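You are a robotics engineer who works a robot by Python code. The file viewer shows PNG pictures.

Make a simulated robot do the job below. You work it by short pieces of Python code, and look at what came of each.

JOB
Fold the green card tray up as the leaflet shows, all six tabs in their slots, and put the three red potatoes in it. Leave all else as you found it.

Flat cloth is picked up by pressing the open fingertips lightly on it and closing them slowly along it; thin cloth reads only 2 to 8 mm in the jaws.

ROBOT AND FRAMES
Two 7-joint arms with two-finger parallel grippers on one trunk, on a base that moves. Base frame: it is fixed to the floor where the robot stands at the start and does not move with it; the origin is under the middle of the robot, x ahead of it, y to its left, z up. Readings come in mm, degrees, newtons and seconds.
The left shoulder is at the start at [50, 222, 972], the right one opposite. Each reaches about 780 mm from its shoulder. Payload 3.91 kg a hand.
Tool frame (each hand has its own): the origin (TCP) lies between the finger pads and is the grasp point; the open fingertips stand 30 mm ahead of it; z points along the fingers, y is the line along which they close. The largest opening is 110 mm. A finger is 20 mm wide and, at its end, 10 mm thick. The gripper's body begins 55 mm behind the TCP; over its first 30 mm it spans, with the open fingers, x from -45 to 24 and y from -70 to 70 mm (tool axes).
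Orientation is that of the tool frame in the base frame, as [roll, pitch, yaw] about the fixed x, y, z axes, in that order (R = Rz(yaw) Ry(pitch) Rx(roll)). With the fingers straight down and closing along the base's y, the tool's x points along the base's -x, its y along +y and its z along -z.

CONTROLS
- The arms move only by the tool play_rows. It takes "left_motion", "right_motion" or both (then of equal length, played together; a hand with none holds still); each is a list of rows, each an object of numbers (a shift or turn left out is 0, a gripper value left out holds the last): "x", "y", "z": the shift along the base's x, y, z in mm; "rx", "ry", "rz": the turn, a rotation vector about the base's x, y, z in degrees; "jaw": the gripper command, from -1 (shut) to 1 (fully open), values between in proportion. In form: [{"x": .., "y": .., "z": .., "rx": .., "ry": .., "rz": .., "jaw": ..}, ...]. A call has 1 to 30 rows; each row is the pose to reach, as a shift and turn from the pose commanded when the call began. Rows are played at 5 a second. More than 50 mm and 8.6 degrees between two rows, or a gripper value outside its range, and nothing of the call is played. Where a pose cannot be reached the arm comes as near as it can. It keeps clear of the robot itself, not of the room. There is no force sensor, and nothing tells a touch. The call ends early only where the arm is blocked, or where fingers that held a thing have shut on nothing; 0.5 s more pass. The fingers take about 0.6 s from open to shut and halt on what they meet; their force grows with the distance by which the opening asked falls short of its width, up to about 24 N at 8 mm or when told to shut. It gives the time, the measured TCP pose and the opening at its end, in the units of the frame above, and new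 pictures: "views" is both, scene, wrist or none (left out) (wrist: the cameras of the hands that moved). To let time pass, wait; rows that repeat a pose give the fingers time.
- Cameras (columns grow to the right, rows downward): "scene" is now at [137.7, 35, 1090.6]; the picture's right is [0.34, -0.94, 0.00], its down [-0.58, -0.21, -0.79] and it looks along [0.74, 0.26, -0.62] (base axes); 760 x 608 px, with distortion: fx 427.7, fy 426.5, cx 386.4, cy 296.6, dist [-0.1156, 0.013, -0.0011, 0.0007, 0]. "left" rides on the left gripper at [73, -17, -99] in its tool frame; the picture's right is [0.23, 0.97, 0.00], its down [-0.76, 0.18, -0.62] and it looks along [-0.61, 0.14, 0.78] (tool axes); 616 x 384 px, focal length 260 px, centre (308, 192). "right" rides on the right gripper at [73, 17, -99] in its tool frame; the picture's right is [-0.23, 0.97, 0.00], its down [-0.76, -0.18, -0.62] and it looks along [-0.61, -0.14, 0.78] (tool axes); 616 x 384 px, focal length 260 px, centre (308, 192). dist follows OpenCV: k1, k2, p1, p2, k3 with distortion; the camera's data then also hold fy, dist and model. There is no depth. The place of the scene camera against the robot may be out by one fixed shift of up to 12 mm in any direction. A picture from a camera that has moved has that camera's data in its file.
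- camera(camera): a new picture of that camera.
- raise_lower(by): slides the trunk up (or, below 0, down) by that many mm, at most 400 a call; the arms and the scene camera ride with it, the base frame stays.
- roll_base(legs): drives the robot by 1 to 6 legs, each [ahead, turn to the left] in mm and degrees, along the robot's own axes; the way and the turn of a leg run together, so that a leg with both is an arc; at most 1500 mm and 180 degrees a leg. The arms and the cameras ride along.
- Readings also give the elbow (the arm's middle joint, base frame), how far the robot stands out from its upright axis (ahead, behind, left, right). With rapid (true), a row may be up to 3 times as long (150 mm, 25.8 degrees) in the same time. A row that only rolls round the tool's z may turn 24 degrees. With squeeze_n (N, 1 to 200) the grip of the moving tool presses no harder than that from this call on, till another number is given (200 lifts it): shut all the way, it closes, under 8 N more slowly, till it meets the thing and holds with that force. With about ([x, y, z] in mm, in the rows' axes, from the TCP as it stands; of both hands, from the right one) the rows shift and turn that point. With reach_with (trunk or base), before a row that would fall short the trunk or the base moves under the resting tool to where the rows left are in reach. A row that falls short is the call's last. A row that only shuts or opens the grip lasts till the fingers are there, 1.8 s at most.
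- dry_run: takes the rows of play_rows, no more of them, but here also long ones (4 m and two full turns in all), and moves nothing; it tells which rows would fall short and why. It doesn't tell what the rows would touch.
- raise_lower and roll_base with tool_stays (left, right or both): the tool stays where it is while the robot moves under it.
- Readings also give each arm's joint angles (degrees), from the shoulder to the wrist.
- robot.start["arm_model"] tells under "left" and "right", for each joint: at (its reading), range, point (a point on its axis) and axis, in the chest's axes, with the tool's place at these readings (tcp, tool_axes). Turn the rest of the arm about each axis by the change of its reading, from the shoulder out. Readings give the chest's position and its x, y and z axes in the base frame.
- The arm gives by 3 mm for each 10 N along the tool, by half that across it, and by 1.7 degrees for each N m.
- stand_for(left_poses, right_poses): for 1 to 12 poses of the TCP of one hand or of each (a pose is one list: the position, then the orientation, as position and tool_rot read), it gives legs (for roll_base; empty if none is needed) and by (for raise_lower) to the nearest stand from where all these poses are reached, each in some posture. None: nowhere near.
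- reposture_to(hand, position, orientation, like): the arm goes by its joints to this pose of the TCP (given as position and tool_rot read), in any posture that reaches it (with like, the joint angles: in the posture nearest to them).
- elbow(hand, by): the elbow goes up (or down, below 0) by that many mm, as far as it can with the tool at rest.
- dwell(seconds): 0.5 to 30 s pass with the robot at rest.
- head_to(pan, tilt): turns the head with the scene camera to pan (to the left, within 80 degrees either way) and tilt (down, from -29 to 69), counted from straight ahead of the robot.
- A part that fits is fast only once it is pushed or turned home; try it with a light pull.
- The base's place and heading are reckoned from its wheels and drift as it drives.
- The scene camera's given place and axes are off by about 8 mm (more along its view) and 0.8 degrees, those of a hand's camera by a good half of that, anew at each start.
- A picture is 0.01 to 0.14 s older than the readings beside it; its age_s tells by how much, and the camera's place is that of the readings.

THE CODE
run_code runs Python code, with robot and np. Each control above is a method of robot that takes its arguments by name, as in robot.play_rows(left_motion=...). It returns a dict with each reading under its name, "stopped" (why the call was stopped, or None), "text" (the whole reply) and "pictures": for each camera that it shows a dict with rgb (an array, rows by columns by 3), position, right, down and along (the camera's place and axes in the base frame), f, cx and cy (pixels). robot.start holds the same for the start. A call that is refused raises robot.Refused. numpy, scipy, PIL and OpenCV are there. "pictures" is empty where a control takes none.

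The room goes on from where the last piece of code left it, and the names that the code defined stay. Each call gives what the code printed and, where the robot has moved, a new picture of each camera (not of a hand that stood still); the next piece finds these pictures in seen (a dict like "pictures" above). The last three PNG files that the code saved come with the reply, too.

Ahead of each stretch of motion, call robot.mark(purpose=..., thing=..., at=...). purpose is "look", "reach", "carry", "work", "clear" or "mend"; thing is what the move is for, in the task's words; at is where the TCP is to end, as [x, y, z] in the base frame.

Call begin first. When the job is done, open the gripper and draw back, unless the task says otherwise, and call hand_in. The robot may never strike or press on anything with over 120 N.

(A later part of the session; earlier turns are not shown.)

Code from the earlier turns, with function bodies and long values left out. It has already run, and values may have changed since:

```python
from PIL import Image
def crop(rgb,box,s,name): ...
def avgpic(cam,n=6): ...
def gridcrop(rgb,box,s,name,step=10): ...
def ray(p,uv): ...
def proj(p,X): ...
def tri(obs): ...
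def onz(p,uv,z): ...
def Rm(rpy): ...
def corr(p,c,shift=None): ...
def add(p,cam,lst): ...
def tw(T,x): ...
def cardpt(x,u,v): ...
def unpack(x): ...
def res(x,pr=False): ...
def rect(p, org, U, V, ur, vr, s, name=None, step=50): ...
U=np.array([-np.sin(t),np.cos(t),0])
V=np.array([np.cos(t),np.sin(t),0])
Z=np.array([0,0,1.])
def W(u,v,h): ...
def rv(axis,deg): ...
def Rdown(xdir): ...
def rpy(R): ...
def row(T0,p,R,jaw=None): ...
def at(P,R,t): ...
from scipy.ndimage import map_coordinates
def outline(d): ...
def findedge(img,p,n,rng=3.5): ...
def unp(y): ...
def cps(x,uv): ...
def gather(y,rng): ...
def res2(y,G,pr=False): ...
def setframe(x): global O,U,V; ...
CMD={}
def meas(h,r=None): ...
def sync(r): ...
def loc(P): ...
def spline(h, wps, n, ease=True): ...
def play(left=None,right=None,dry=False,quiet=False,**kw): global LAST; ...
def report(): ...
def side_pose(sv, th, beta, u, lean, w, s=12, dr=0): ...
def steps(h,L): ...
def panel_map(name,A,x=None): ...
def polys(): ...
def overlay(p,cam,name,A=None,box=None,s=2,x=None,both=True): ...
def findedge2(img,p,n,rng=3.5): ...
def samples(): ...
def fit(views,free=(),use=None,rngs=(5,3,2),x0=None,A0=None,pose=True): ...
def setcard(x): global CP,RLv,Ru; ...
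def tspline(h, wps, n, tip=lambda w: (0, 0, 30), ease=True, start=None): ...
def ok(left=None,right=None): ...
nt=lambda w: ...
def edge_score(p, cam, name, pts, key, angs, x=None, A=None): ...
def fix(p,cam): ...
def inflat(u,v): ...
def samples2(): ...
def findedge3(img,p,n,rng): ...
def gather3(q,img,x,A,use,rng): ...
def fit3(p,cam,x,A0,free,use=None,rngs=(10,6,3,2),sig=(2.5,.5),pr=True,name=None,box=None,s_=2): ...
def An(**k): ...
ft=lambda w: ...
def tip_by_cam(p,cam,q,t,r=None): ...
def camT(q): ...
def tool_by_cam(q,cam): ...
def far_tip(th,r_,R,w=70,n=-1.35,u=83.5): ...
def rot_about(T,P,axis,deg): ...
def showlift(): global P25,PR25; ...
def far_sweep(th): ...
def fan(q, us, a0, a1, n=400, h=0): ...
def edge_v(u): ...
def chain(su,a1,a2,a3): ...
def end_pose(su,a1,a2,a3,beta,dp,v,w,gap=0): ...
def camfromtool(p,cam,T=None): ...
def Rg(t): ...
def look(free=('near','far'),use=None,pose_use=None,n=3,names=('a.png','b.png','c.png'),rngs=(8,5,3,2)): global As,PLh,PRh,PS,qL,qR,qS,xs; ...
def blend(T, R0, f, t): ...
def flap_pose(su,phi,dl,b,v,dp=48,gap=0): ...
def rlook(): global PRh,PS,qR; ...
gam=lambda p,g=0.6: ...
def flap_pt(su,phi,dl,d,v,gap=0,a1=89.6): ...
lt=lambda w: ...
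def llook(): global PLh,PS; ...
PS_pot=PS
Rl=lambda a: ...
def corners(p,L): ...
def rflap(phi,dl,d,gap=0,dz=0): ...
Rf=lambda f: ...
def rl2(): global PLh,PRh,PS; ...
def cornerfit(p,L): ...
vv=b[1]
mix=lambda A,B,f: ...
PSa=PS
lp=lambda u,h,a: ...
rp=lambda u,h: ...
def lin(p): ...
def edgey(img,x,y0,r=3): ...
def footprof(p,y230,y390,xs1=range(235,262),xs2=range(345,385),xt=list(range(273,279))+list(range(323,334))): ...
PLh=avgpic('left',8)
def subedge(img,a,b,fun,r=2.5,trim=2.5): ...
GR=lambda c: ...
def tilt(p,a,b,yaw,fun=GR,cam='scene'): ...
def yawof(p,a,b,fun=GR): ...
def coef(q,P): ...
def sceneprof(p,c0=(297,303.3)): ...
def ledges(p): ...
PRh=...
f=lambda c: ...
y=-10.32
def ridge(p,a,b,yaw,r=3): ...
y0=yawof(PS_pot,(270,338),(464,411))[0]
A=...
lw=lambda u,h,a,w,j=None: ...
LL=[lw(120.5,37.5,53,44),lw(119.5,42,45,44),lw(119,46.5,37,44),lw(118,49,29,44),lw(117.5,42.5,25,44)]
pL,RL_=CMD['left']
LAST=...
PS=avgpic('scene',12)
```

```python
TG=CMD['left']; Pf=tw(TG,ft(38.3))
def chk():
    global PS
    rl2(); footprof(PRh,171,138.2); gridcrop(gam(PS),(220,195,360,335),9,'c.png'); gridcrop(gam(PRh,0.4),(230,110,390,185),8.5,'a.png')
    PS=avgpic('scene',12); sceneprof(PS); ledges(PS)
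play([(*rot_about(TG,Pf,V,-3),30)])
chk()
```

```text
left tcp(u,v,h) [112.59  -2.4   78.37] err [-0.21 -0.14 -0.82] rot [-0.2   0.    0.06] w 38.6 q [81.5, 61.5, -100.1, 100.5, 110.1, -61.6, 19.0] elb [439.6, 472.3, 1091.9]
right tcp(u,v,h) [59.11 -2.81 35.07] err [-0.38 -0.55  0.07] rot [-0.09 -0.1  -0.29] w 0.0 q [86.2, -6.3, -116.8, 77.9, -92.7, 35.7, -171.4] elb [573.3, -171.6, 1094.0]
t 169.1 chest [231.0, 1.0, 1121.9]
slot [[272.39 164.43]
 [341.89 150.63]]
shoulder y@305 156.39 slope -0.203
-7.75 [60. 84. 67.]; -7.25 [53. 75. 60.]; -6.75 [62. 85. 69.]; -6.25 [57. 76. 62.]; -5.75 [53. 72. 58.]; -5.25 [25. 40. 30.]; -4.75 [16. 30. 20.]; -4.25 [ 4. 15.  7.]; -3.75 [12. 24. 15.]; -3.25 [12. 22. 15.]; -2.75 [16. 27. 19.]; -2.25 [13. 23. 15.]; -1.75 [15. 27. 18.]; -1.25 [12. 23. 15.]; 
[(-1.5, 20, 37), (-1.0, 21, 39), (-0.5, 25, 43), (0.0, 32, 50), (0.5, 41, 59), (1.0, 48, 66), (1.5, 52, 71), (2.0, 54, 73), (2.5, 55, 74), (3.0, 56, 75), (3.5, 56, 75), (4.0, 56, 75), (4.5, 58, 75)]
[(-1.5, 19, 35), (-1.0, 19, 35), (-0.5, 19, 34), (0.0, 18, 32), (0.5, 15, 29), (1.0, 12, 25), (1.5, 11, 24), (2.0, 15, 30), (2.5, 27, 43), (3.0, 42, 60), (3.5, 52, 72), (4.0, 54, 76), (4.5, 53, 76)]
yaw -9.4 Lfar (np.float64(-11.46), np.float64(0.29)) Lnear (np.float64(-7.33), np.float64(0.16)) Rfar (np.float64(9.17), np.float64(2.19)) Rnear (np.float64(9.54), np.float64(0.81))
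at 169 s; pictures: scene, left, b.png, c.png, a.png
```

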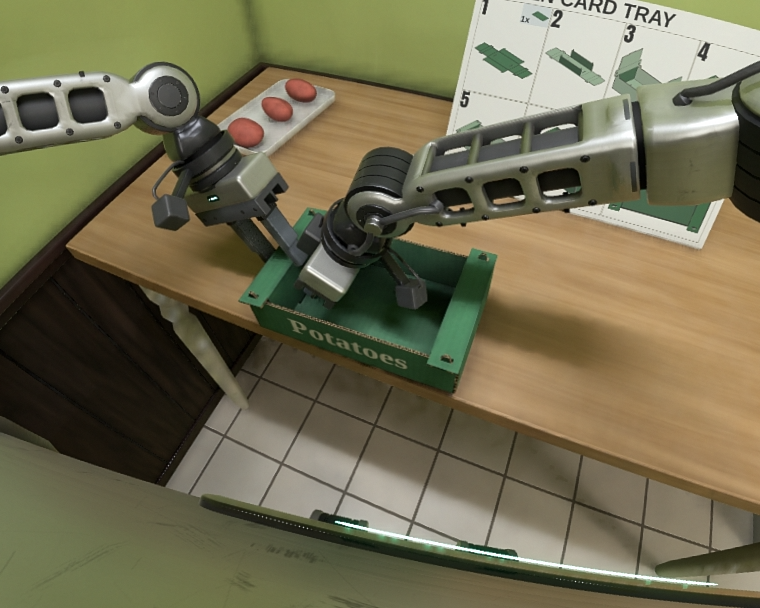

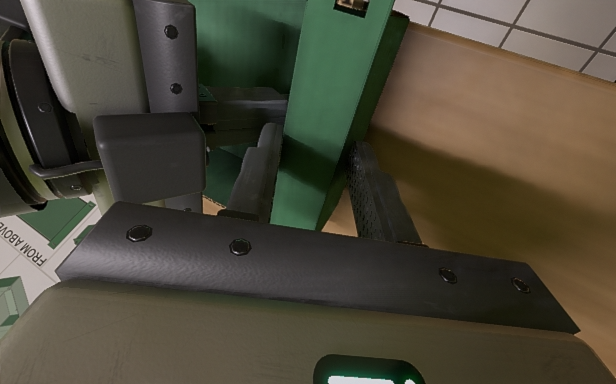

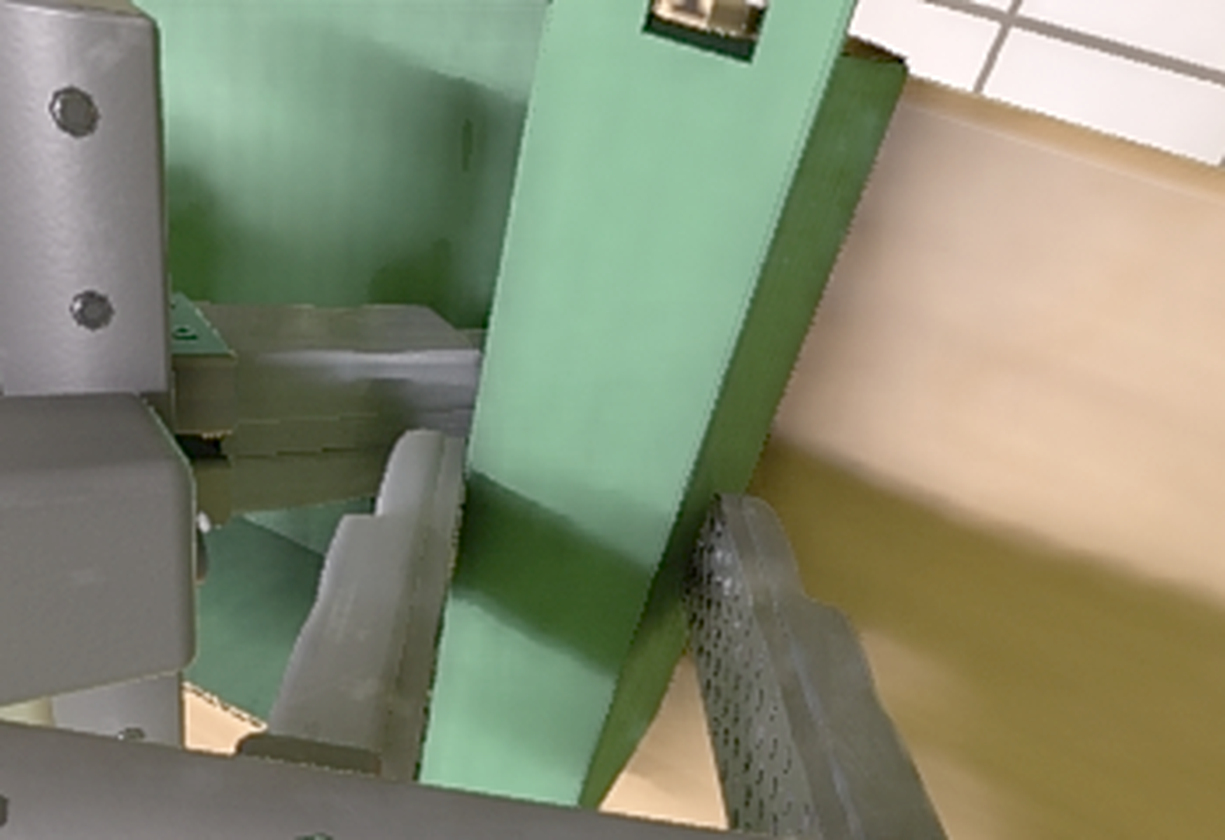

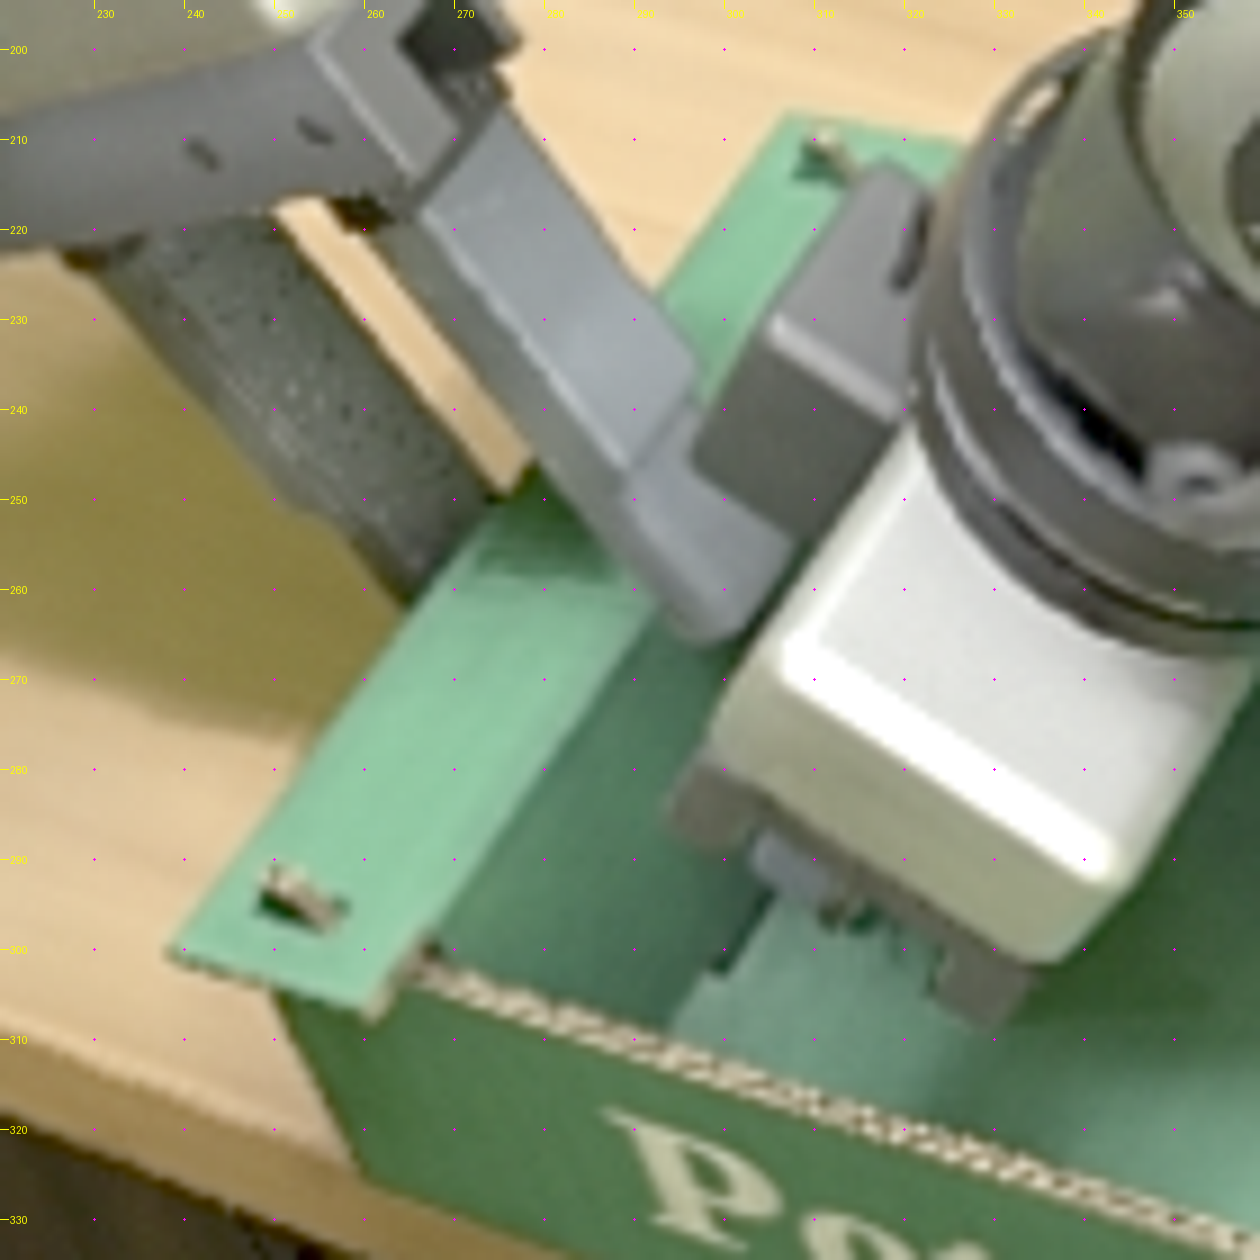

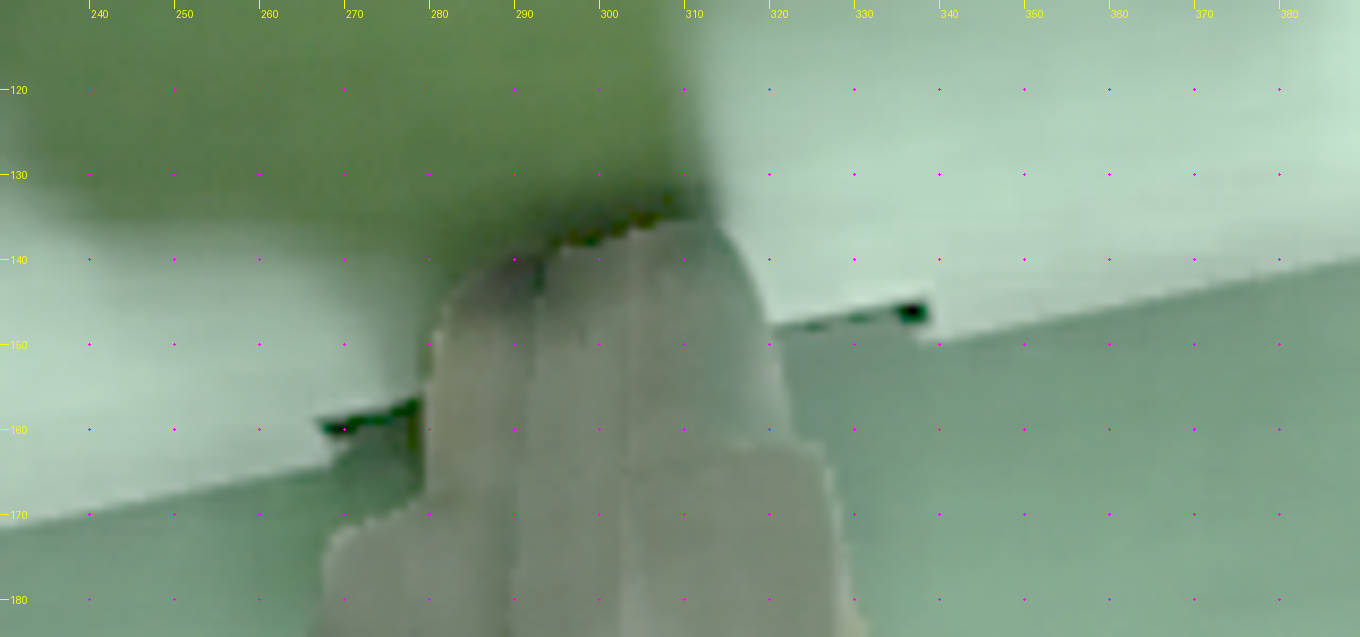

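```python
play([(*CMD['left'],30)]*2,[rp(82.4,11.5),rp(82.4,8.3)],squeeze_n=9)
def chk(y=171):
    global PS
    rl2(); footprof(PRh,y,y-32.8); gridcrop(gam(PS),(220,195,360,335),9,'c.png'); gridcrop(gam(PRh,0.4),(230,110,390,185),8.5,'a.png')
    PS=avgpic('scene',12); sceneprof(PS); ledges(PS)
chk(177)
```

```text
left tcp(u,v,h) [112.61  -2.3   79.47] err [-0.19 -0.04  0.28] rot [-0.1   0.5  -0.04] w 38.2 q [81.7, 61.3, -100.2, 100.7, 109.5, -61.6, 19.6] elb [438.8, 475.1, 1094.4]
right tcp(u,v,h) [59.7  -1.8  31.07] err [0.22 0.46 0.97] rot [-0.09 -0.   -0.29] w 0.0 q [85.8, -6.5, -116.9, 77.3, -92.7, 35.5, -171.8] elb [573.9, -170.4, 1088.0]
t 169.7 chest [231.0, 0.9, 1121.9]
slot [[272.41 167.29]
 [342.86 153.52]]
code106:4: RuntimeWarning: divide by zero encountered in divide
  return ys[0]-0.5+((g-b)/(a-b)).sum()
code106:4: RuntimeWarning: invalid value encountered in divide
  return ys[0]-0.5+((g-b)/(a-b)).sum()
Traceback (most recent call last):
  File "code119", line 6, in <module>
    chk(177)
    ~~~^^^^^
  File "code119", line 4, in chk
    rl2(); footprof(PRh,y,y-32.8); gridcrop(gam(PS),(220,195,360,335),9,'c.png'); gridcrop(gam(PRh,0.4),(230,110,390,185),8.5,'a.png')
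           ~~~~~~~~^^^^^^^^^^^^^^
  File "code106", line 9, in footprof
    for y in range(int(np.polyval(c,x))-9,int(np.polyval(c,x))+2): pts.append((y-np.polyval(c,x),*I[y,x]))
                   ~~~^^^^^^^^^^^^^^^^^
ValueError: cannot convert float NaN to integer
at 170 s; pictures: scene, a.png, b.png
```

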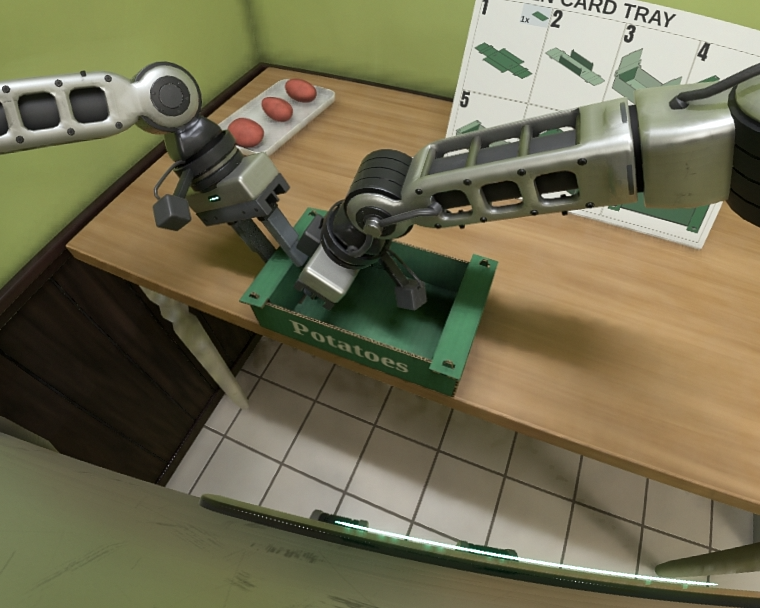

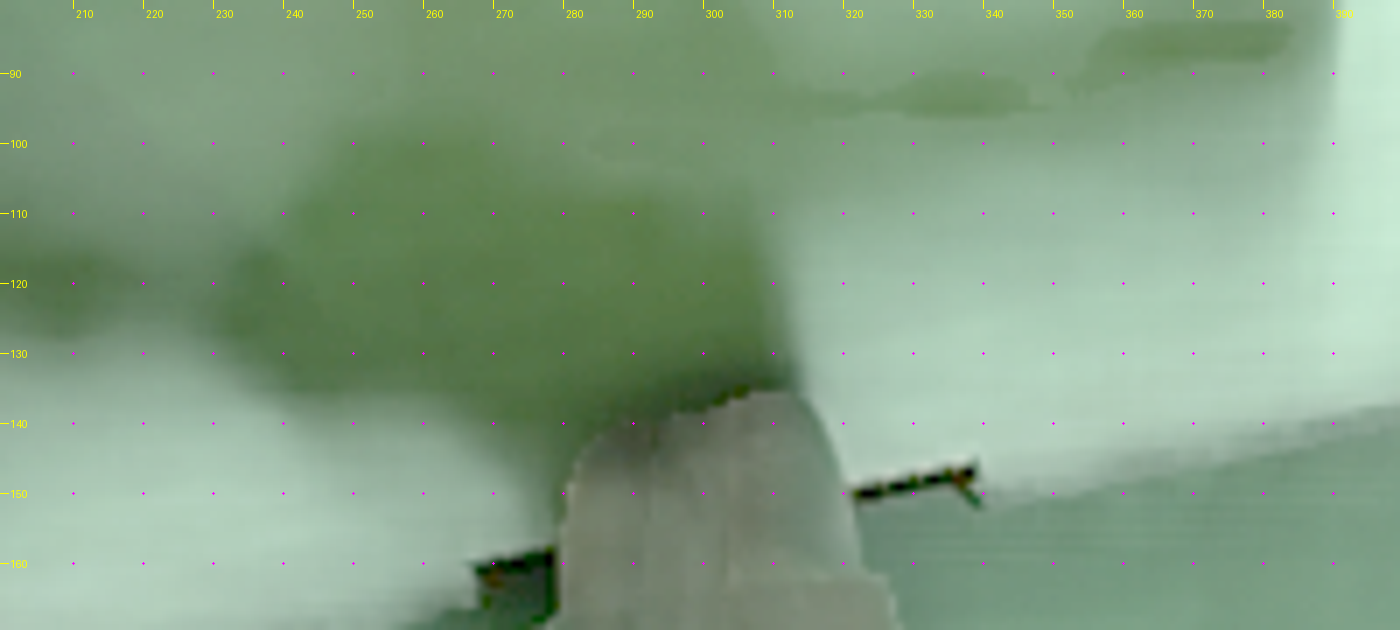

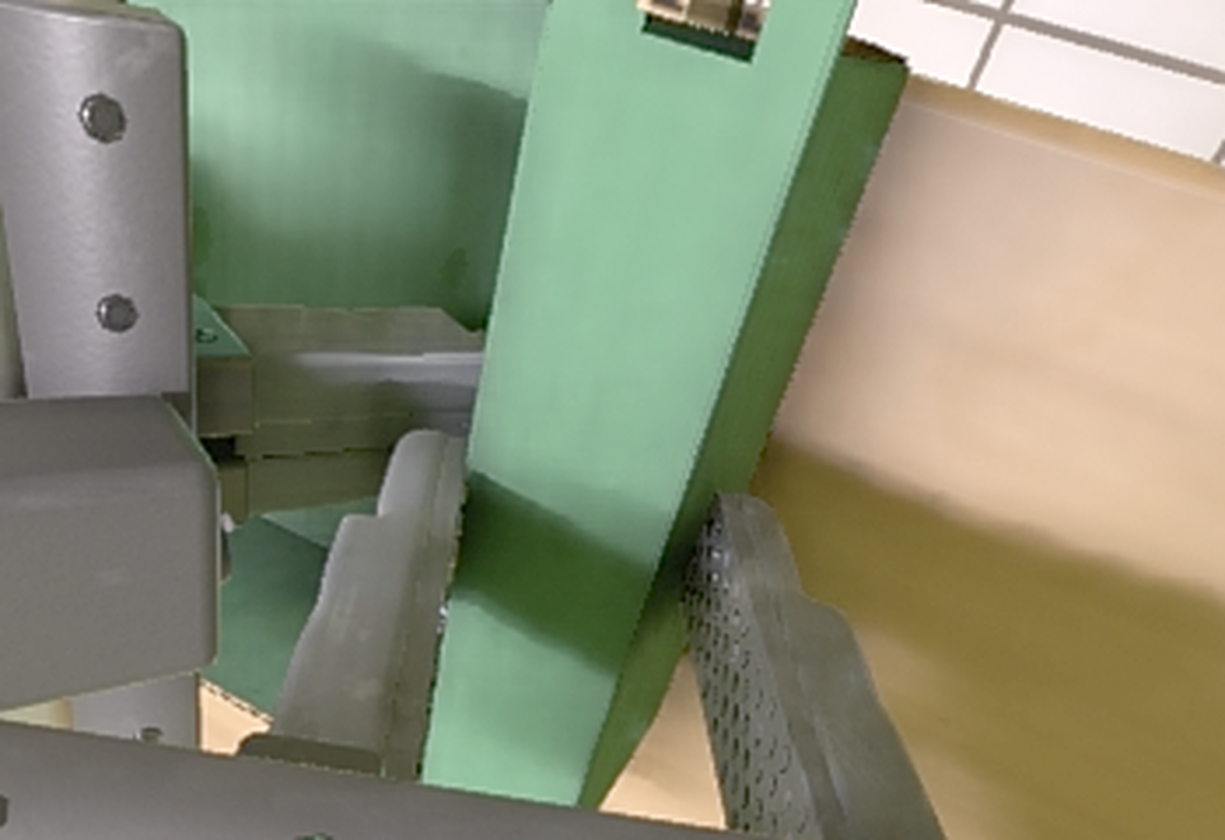

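```python
chk(173.5)
```

```text
slot [[272.41 167.29]
 [342.86 153.52]]
shoulder y@305 157.94 slope -0.206
-7.75 [50. 69. 54.]; -7.25 [61. 81. 66.]; -6.75 [53. 68. 55.]; -6.25 [55. 70. 57.]; -5.75 [29. 38. 29.]; -5.25 [20. 28. 20.]; -4.75 [5. 8. 4.]; -4.25 [0. 1. 0.]; -3.75 [1. 3. 0.]; -3.25 [4. 9. 4.]; -2.75 [ 9. 14.  9.]; -2.25 [18. 26. 19.]; -1.75 [13. 21. 15.]; -1.25 [16. 27. 19.]; 
[(-1.5, 18, 36), (-1.0, 19, 38), (-0.5, 24, 42), (0.0, 31, 50), (0.5, 39, 59), (1.0, 45, 66), (1.5, 48, 69), (2.0, 50, 71), (2.5, 50, 72), (3.0, 50, 72), (3.5, 50, 72), (4.0, 50, 71), (4.5, 49, 71)]
[(-1.5, 18, 34), (-1.0, 18, 33), (-0.5, 19, 31), (0.0, 20, 30), (0.5, 22, 30), (1.0, 26, 31), (1.5, 31, 34), (2.0, 35, 39), (2.5, 39, 45), (3.0, 44, 53), (3.5, 49, 62), (4.0, 53, 70), (4.5, 52, 72)]
yaw -10.31 Lfar (np.float64(-7.76), np.float64(0.16)) Lnear (np.float64(-7.71), np.float64(0.13)) Rfar (np.float64(3.24), np.float64(0.25)) Rnear (np.float64(1.31), np.float64(0.08))
at 170 s; pictures: b.png, c.png, a.png
```

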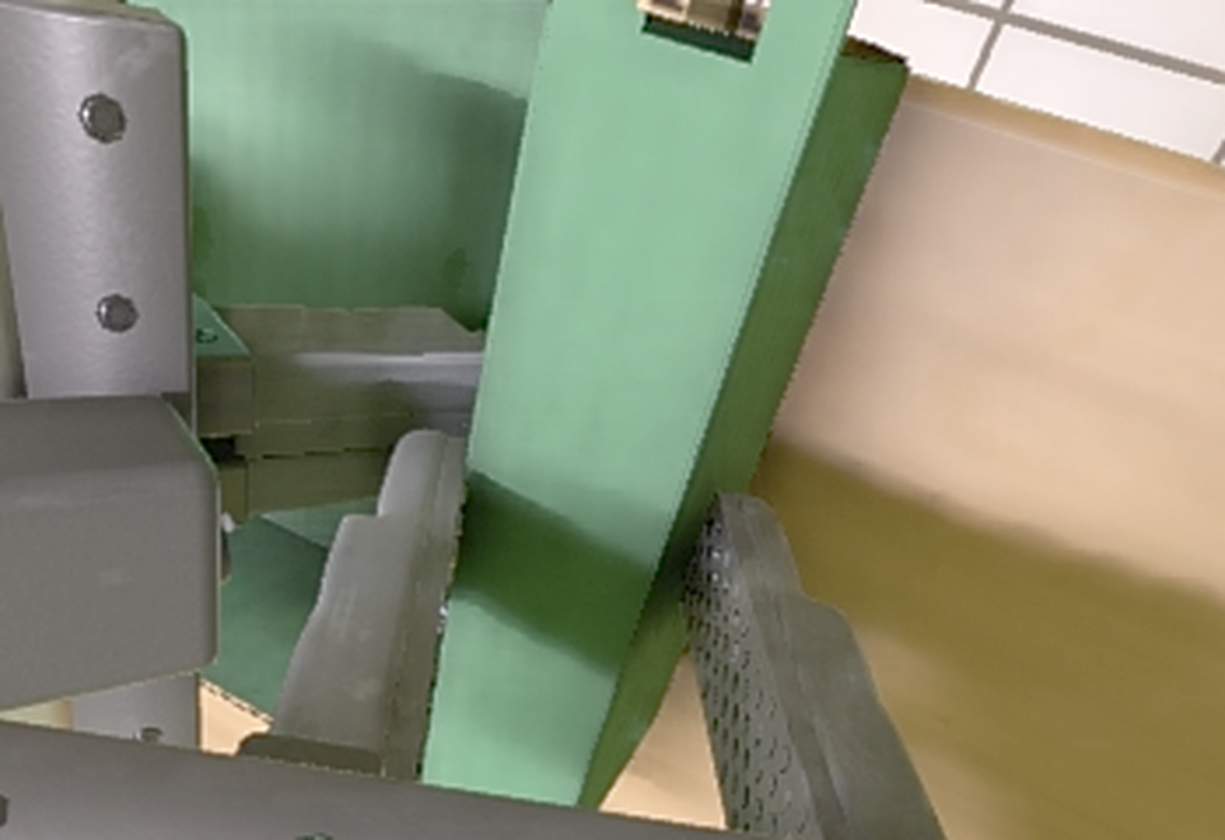

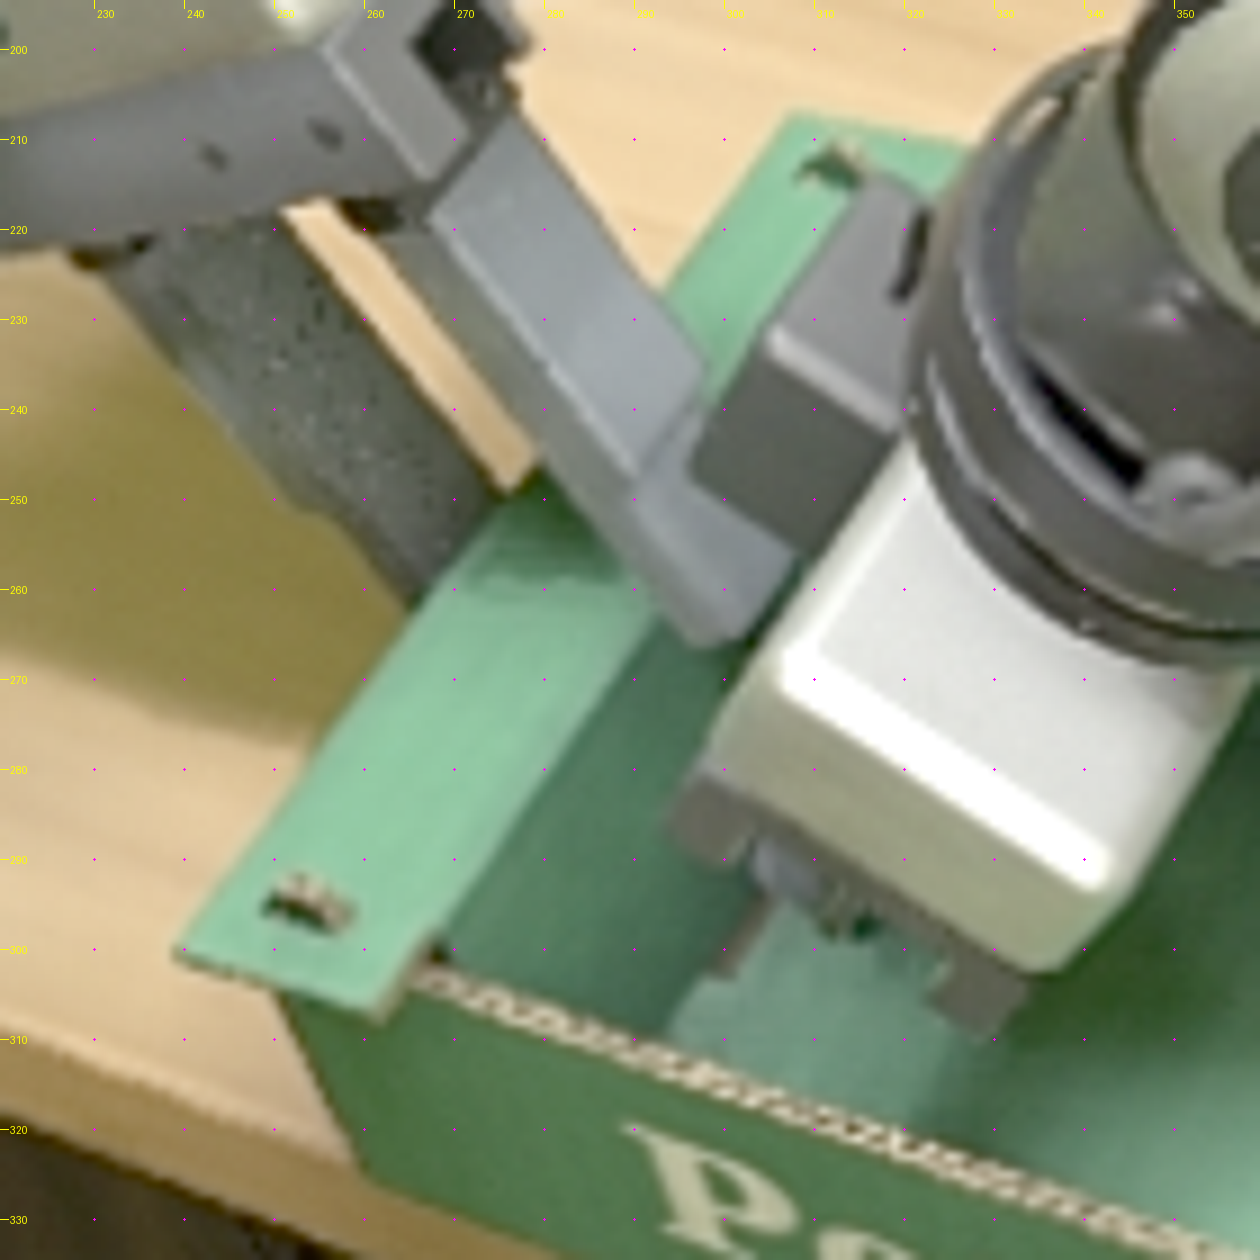

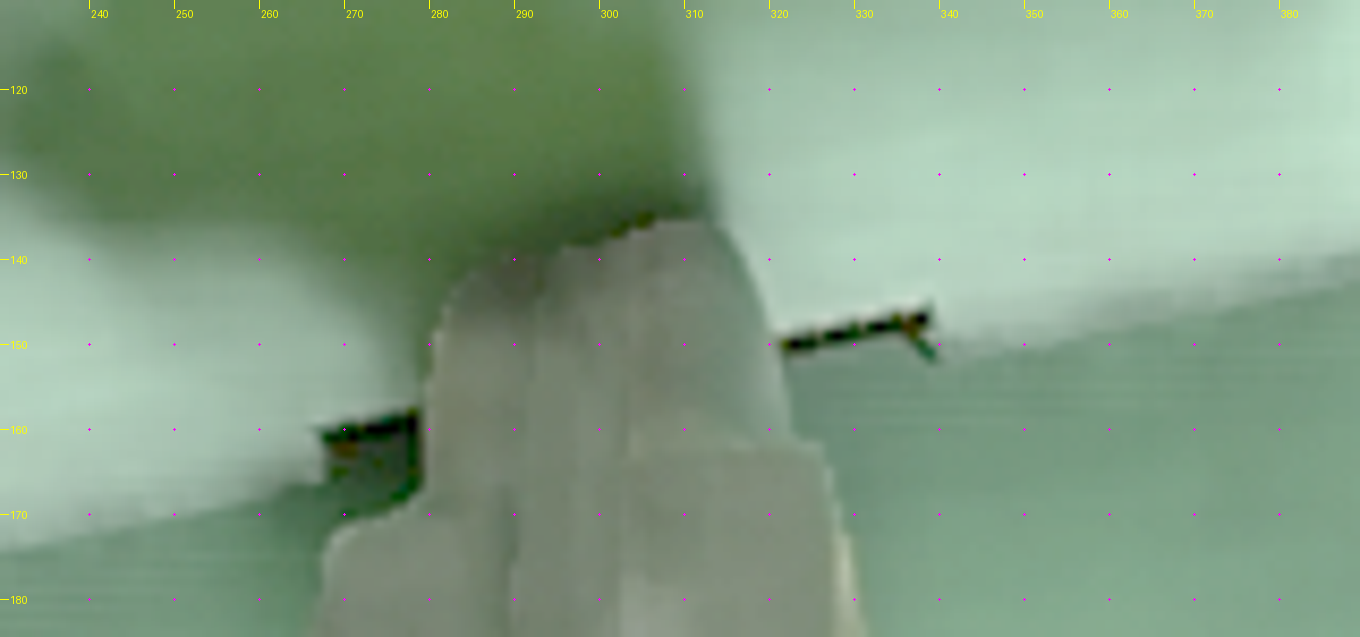

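```python
play(None,[rp(80.8,8.5)])
chk(173.5)
```

```text
left tcp(u,v,h) [112.61  -2.3   79.47] err [-0.19 -0.04  0.28] rot [-0.2   0.5  -0.04] w 38.2 q [81.7, 61.3, -100.2, 100.6, 109.6, -61.6, 19.5] elb [438.8, 475.1, 1094.4]
right tcp(u,v,h) [59.84 -3.25 30.97] err [ 1.95 -0.99  0.67] rot [-0.09  0.1  -0.29] w 0.0 q [85.9, -6.3, -117.0, 77.7, -93.0, 35.4, -171.4] elb [573.0, -170.5, 1090.2]
t 170.2 chest [230.9, 0.8, 1121.9]
slot [[271.24 168.38]
 [341.97 154.66]]
shoulder y@305 157.92 slope -0.2059
-7.75 [48. 69. 54.]; -7.25 [50. 71. 57.]; -6.75 [51. 71. 57.]; -6.25 [52. 70. 57.]; -5.75 [54. 70. 58.]; -5.25 [38. 52. 41.]; -4.75 [21. 32. 23.]; -4.25 [ 8. 17. 10.]; -3.75 [0. 7. 1.]; -3.25 [ 3. 10.  4.]; -2.75 [12. 19. 13.]; -2.25 [17. 25. 18.]; -1.75 [15. 24. 17.]; -1.25 [16. 26. 18.]; 
[(-1.5, 20, 38), (-1.0, 20, 38), (-0.5, 20, 39), (0.0, 23, 42), (0.5, 29, 49), (1.0, 39, 59), (1.5, 48, 69), (2.0, 53, 76), (2.5, 54, 78), (3.0, 54, 78), (3.5, 53, 77), (4.0, 52, 76), (4.5, 52, 74)]
[(-1.5, 20, 38), (-1.0, 20, 37), (-0.5, 20, 36), (0.0, 20, 35), (0.5, 21, 34), (1.0, 21, 32), (1.5, 21, 31), (2.0, 23, 32), (2.5, 28, 38), (3.0, 37, 49), (3.5, 46, 62), (4.0, 52, 70), (4.5, 53, 73)]
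yaw -10.31 Lfar (np.float64(-7.79), np.float64(0.15)) Lnear (np.float64(-7.69), np.float64(0.14)) Rfar (np.float64(2.98), np.float64(0.23)) Rnear (np.float64(1.77), np.float64(0.08))
at 170 s; pictures: scene, b.png, c.png, a.png
```

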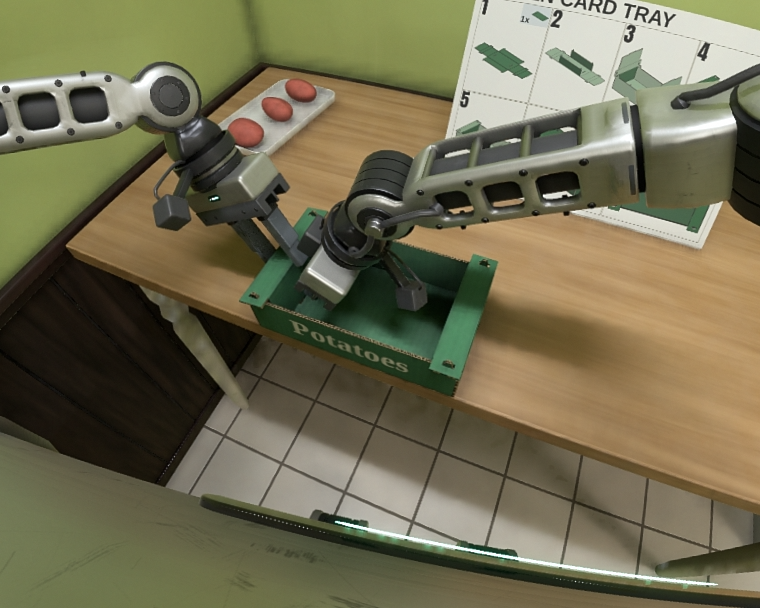

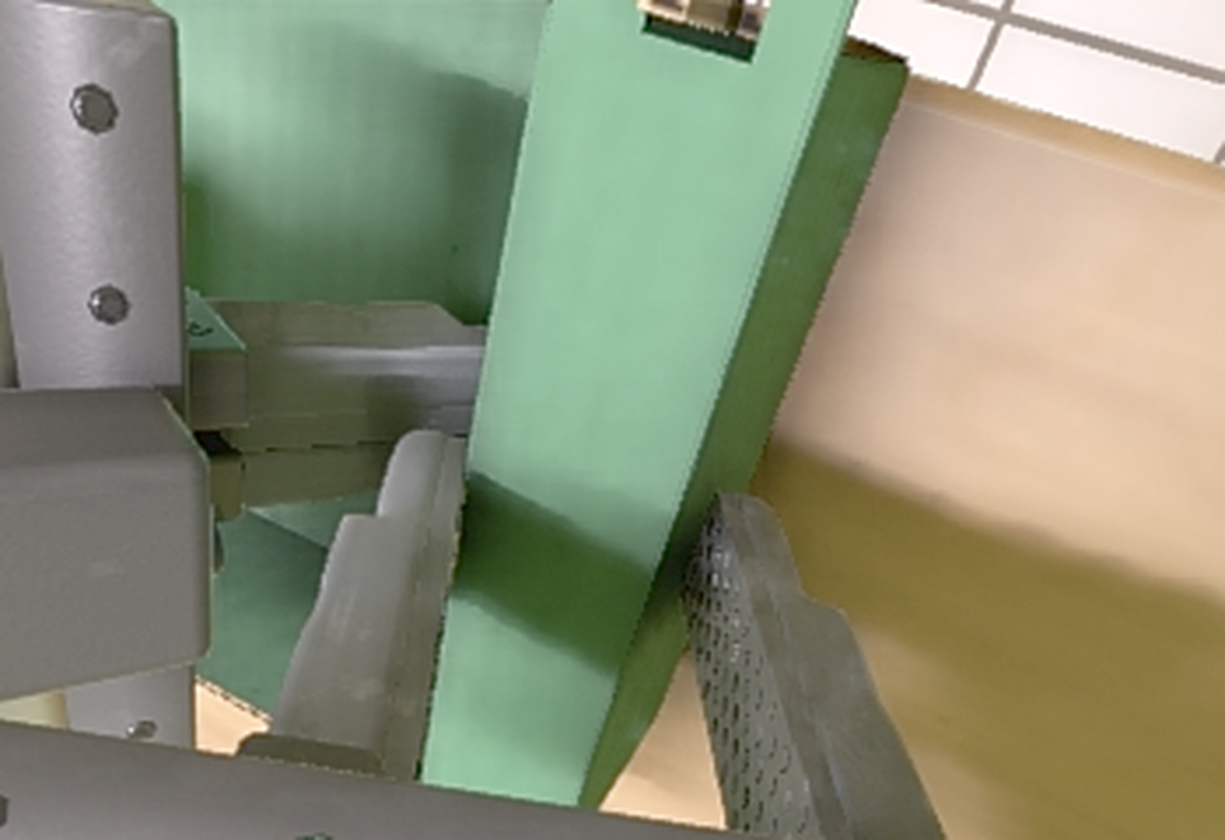

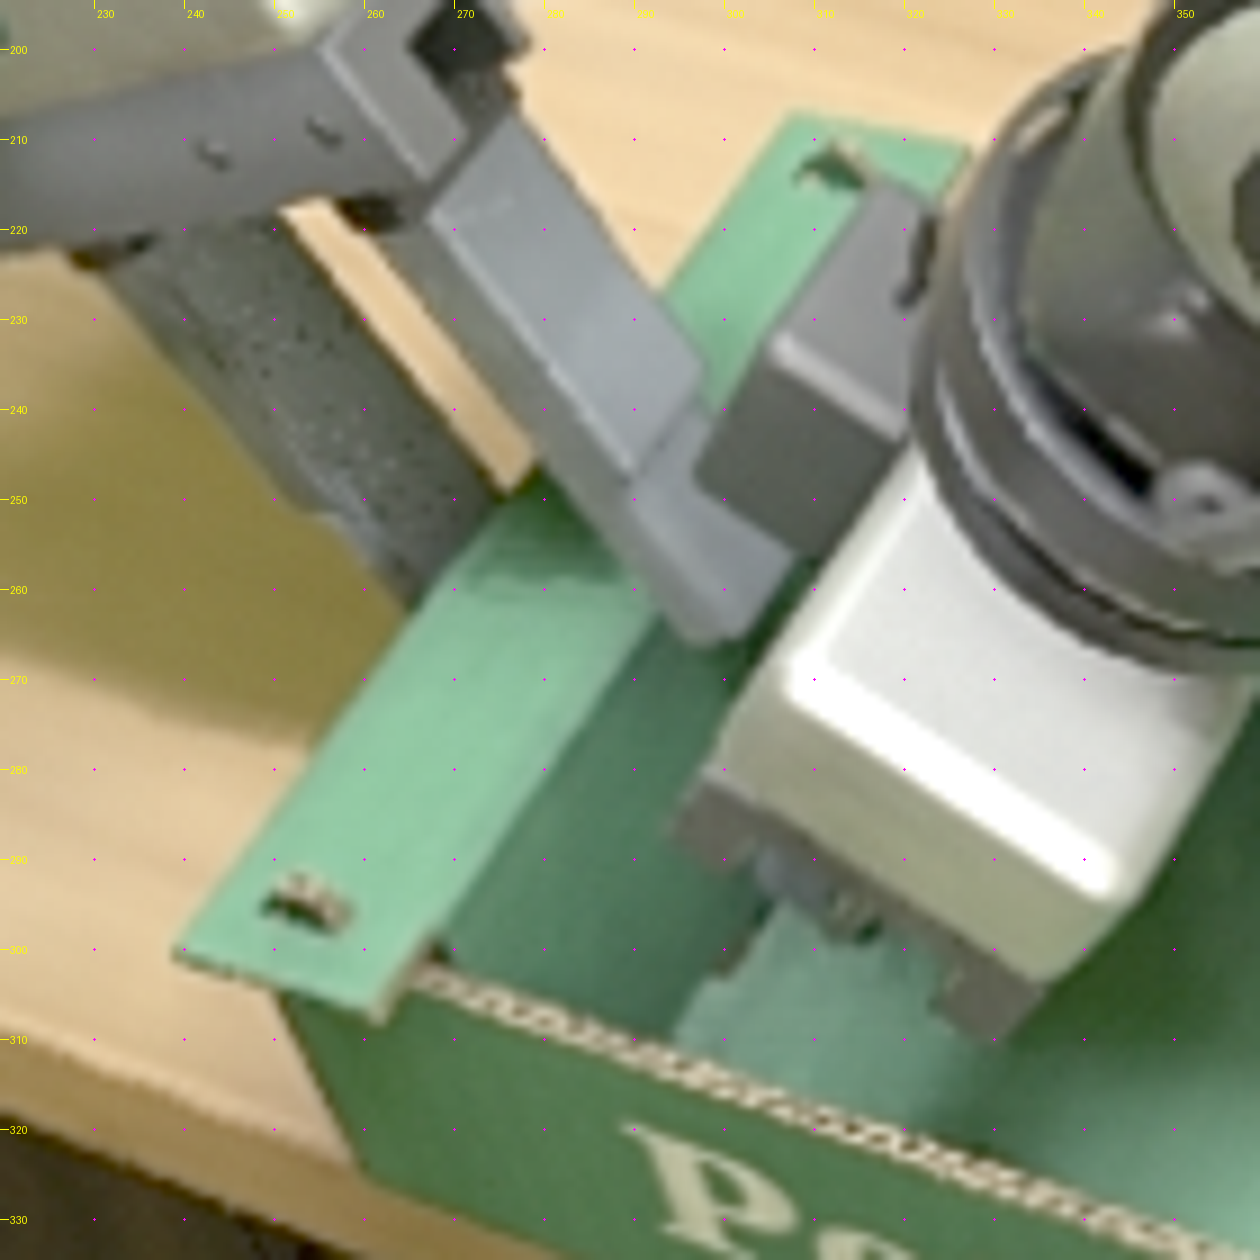

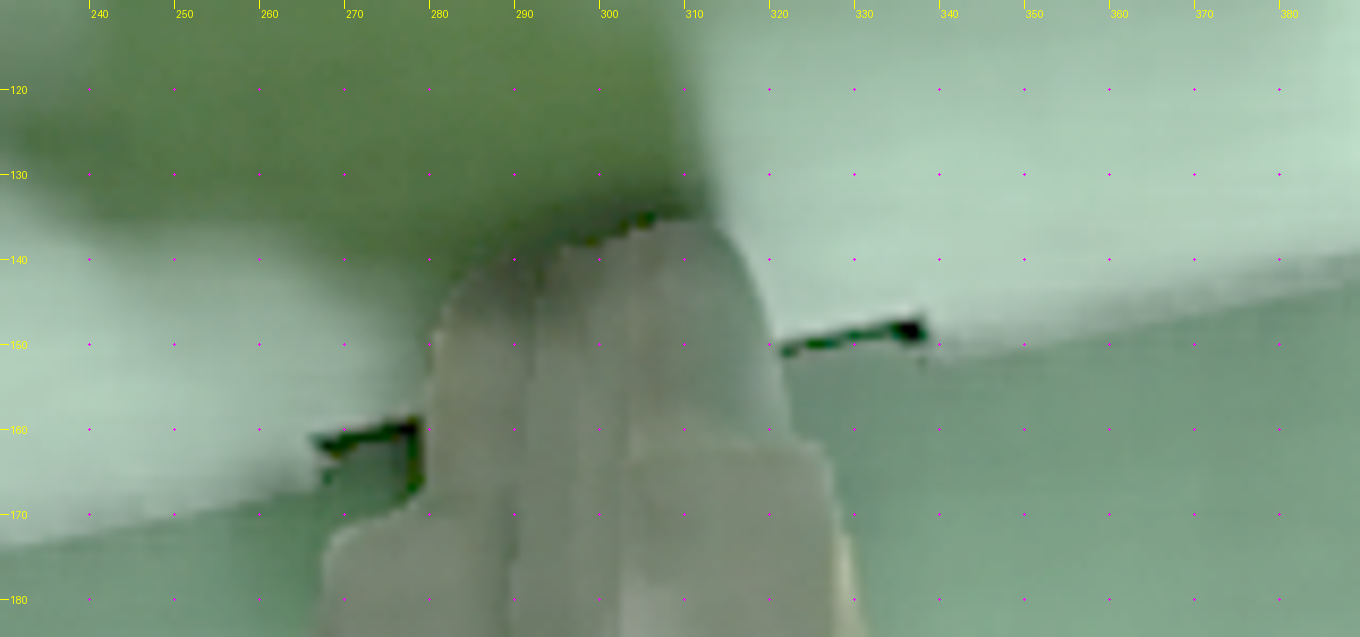

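```python
LL=[]
for a,du,dz in [(-1,0.2,0),(1.5,0.4,0.5),(4.5,0.4,1.5)]:
    T=rot_about(TG,Pf,V,a); LL.append((T[0]-U*du-Z*dz,T[1],30))
if ok(LL):
    robot.mark(purpose='work',thing='left inner flap of the green card tray (seat its tab in the slot)',at=list(map(float,LL[-1][0])))
    play(LL)
    try: chk(171)
    except Exception as e: print(e)
```

```text
left tcp(u,v,h) [108.25  -2.2   79.47] err [0.46 0.06 2.45] rot [-0.5  -0.1   0.16] w 36.9 q [84.3, 59.6, -101.9, 104.0, 101.4, -63.0, 28.5] elb [445.1, 468.5, 1103.3]
right tcp(u,v,h) [59.64 -3.21 30.67] err [ 1.76 -0.95  0.37] rot [-0.09 -0.1  -0.29] w 0.0 q [85.8, -6.3, -117.0, 77.7, -93.0, 35.4, -171.4] elb [573.0, -170.5, 1090.2]
t 171.7 chest [230.8, 0.8, 1121.9]
slot [[271.48 169.07]
 [342.2  155.39]]
shoulder y@305 155.71 slope -0.2088
-7.75 [45. 67. 51.]; -7.25 [46. 67. 51.]; -6.75 [46. 68. 53.]; -6.25 [46. 67. 52.]; -5.75 [47. 68. 53.]; -5.25 [47. 68. 53.]; -4.75 [48. 69. 54.]; -4.25 [49. 69. 54.]; -3.75 [51. 70. 56.]; -3.25 [54. 70. 56.]; -2.75 [54. 68. 56.]; -2.25 [39. 51. 40.]; -1.75 [26. 36. 26.]; -1.25 [11. 19. 11.]; 
[(-1.5, 19, 38), (-1.0, 19, 37), (-0.5, 19, 37), (0.0, 20, 39), (0.5, 24, 43), (1.0, 31, 51), (1.5, 41, 61), (2.0, 48, 70), (2.5, 52, 74), (3.0, 53, 76), (3.5, 53, 75), (4.0, 52, 75), (4.5, 51, 74)]
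[(-1.5, 20, 37), (-1.0, 20, 37), (-0.5, 20, 36), (0.0, 20, 35), (0.5, 20, 34), (1.0, 20, 33), (1.5, 22, 33), (2.0, 25, 35), (2.5, 31, 41), (3.0, 39, 51), (3.5, 46, 60), (4.0, 50, 67), (4.5, 50, 70)]
yaw -10.44 Lfar (np.float64(-8.12), np.float64(0.21)) Lnear (np.float64(-5.47), np.float64(0.1)) Rfar (np.float64(3.48), np.float64(0.27)) Rnear (np.float64(0.95), np.float64(0.09))
at 172 s; pictures: scene, left, b.png, c.png, a.png
```

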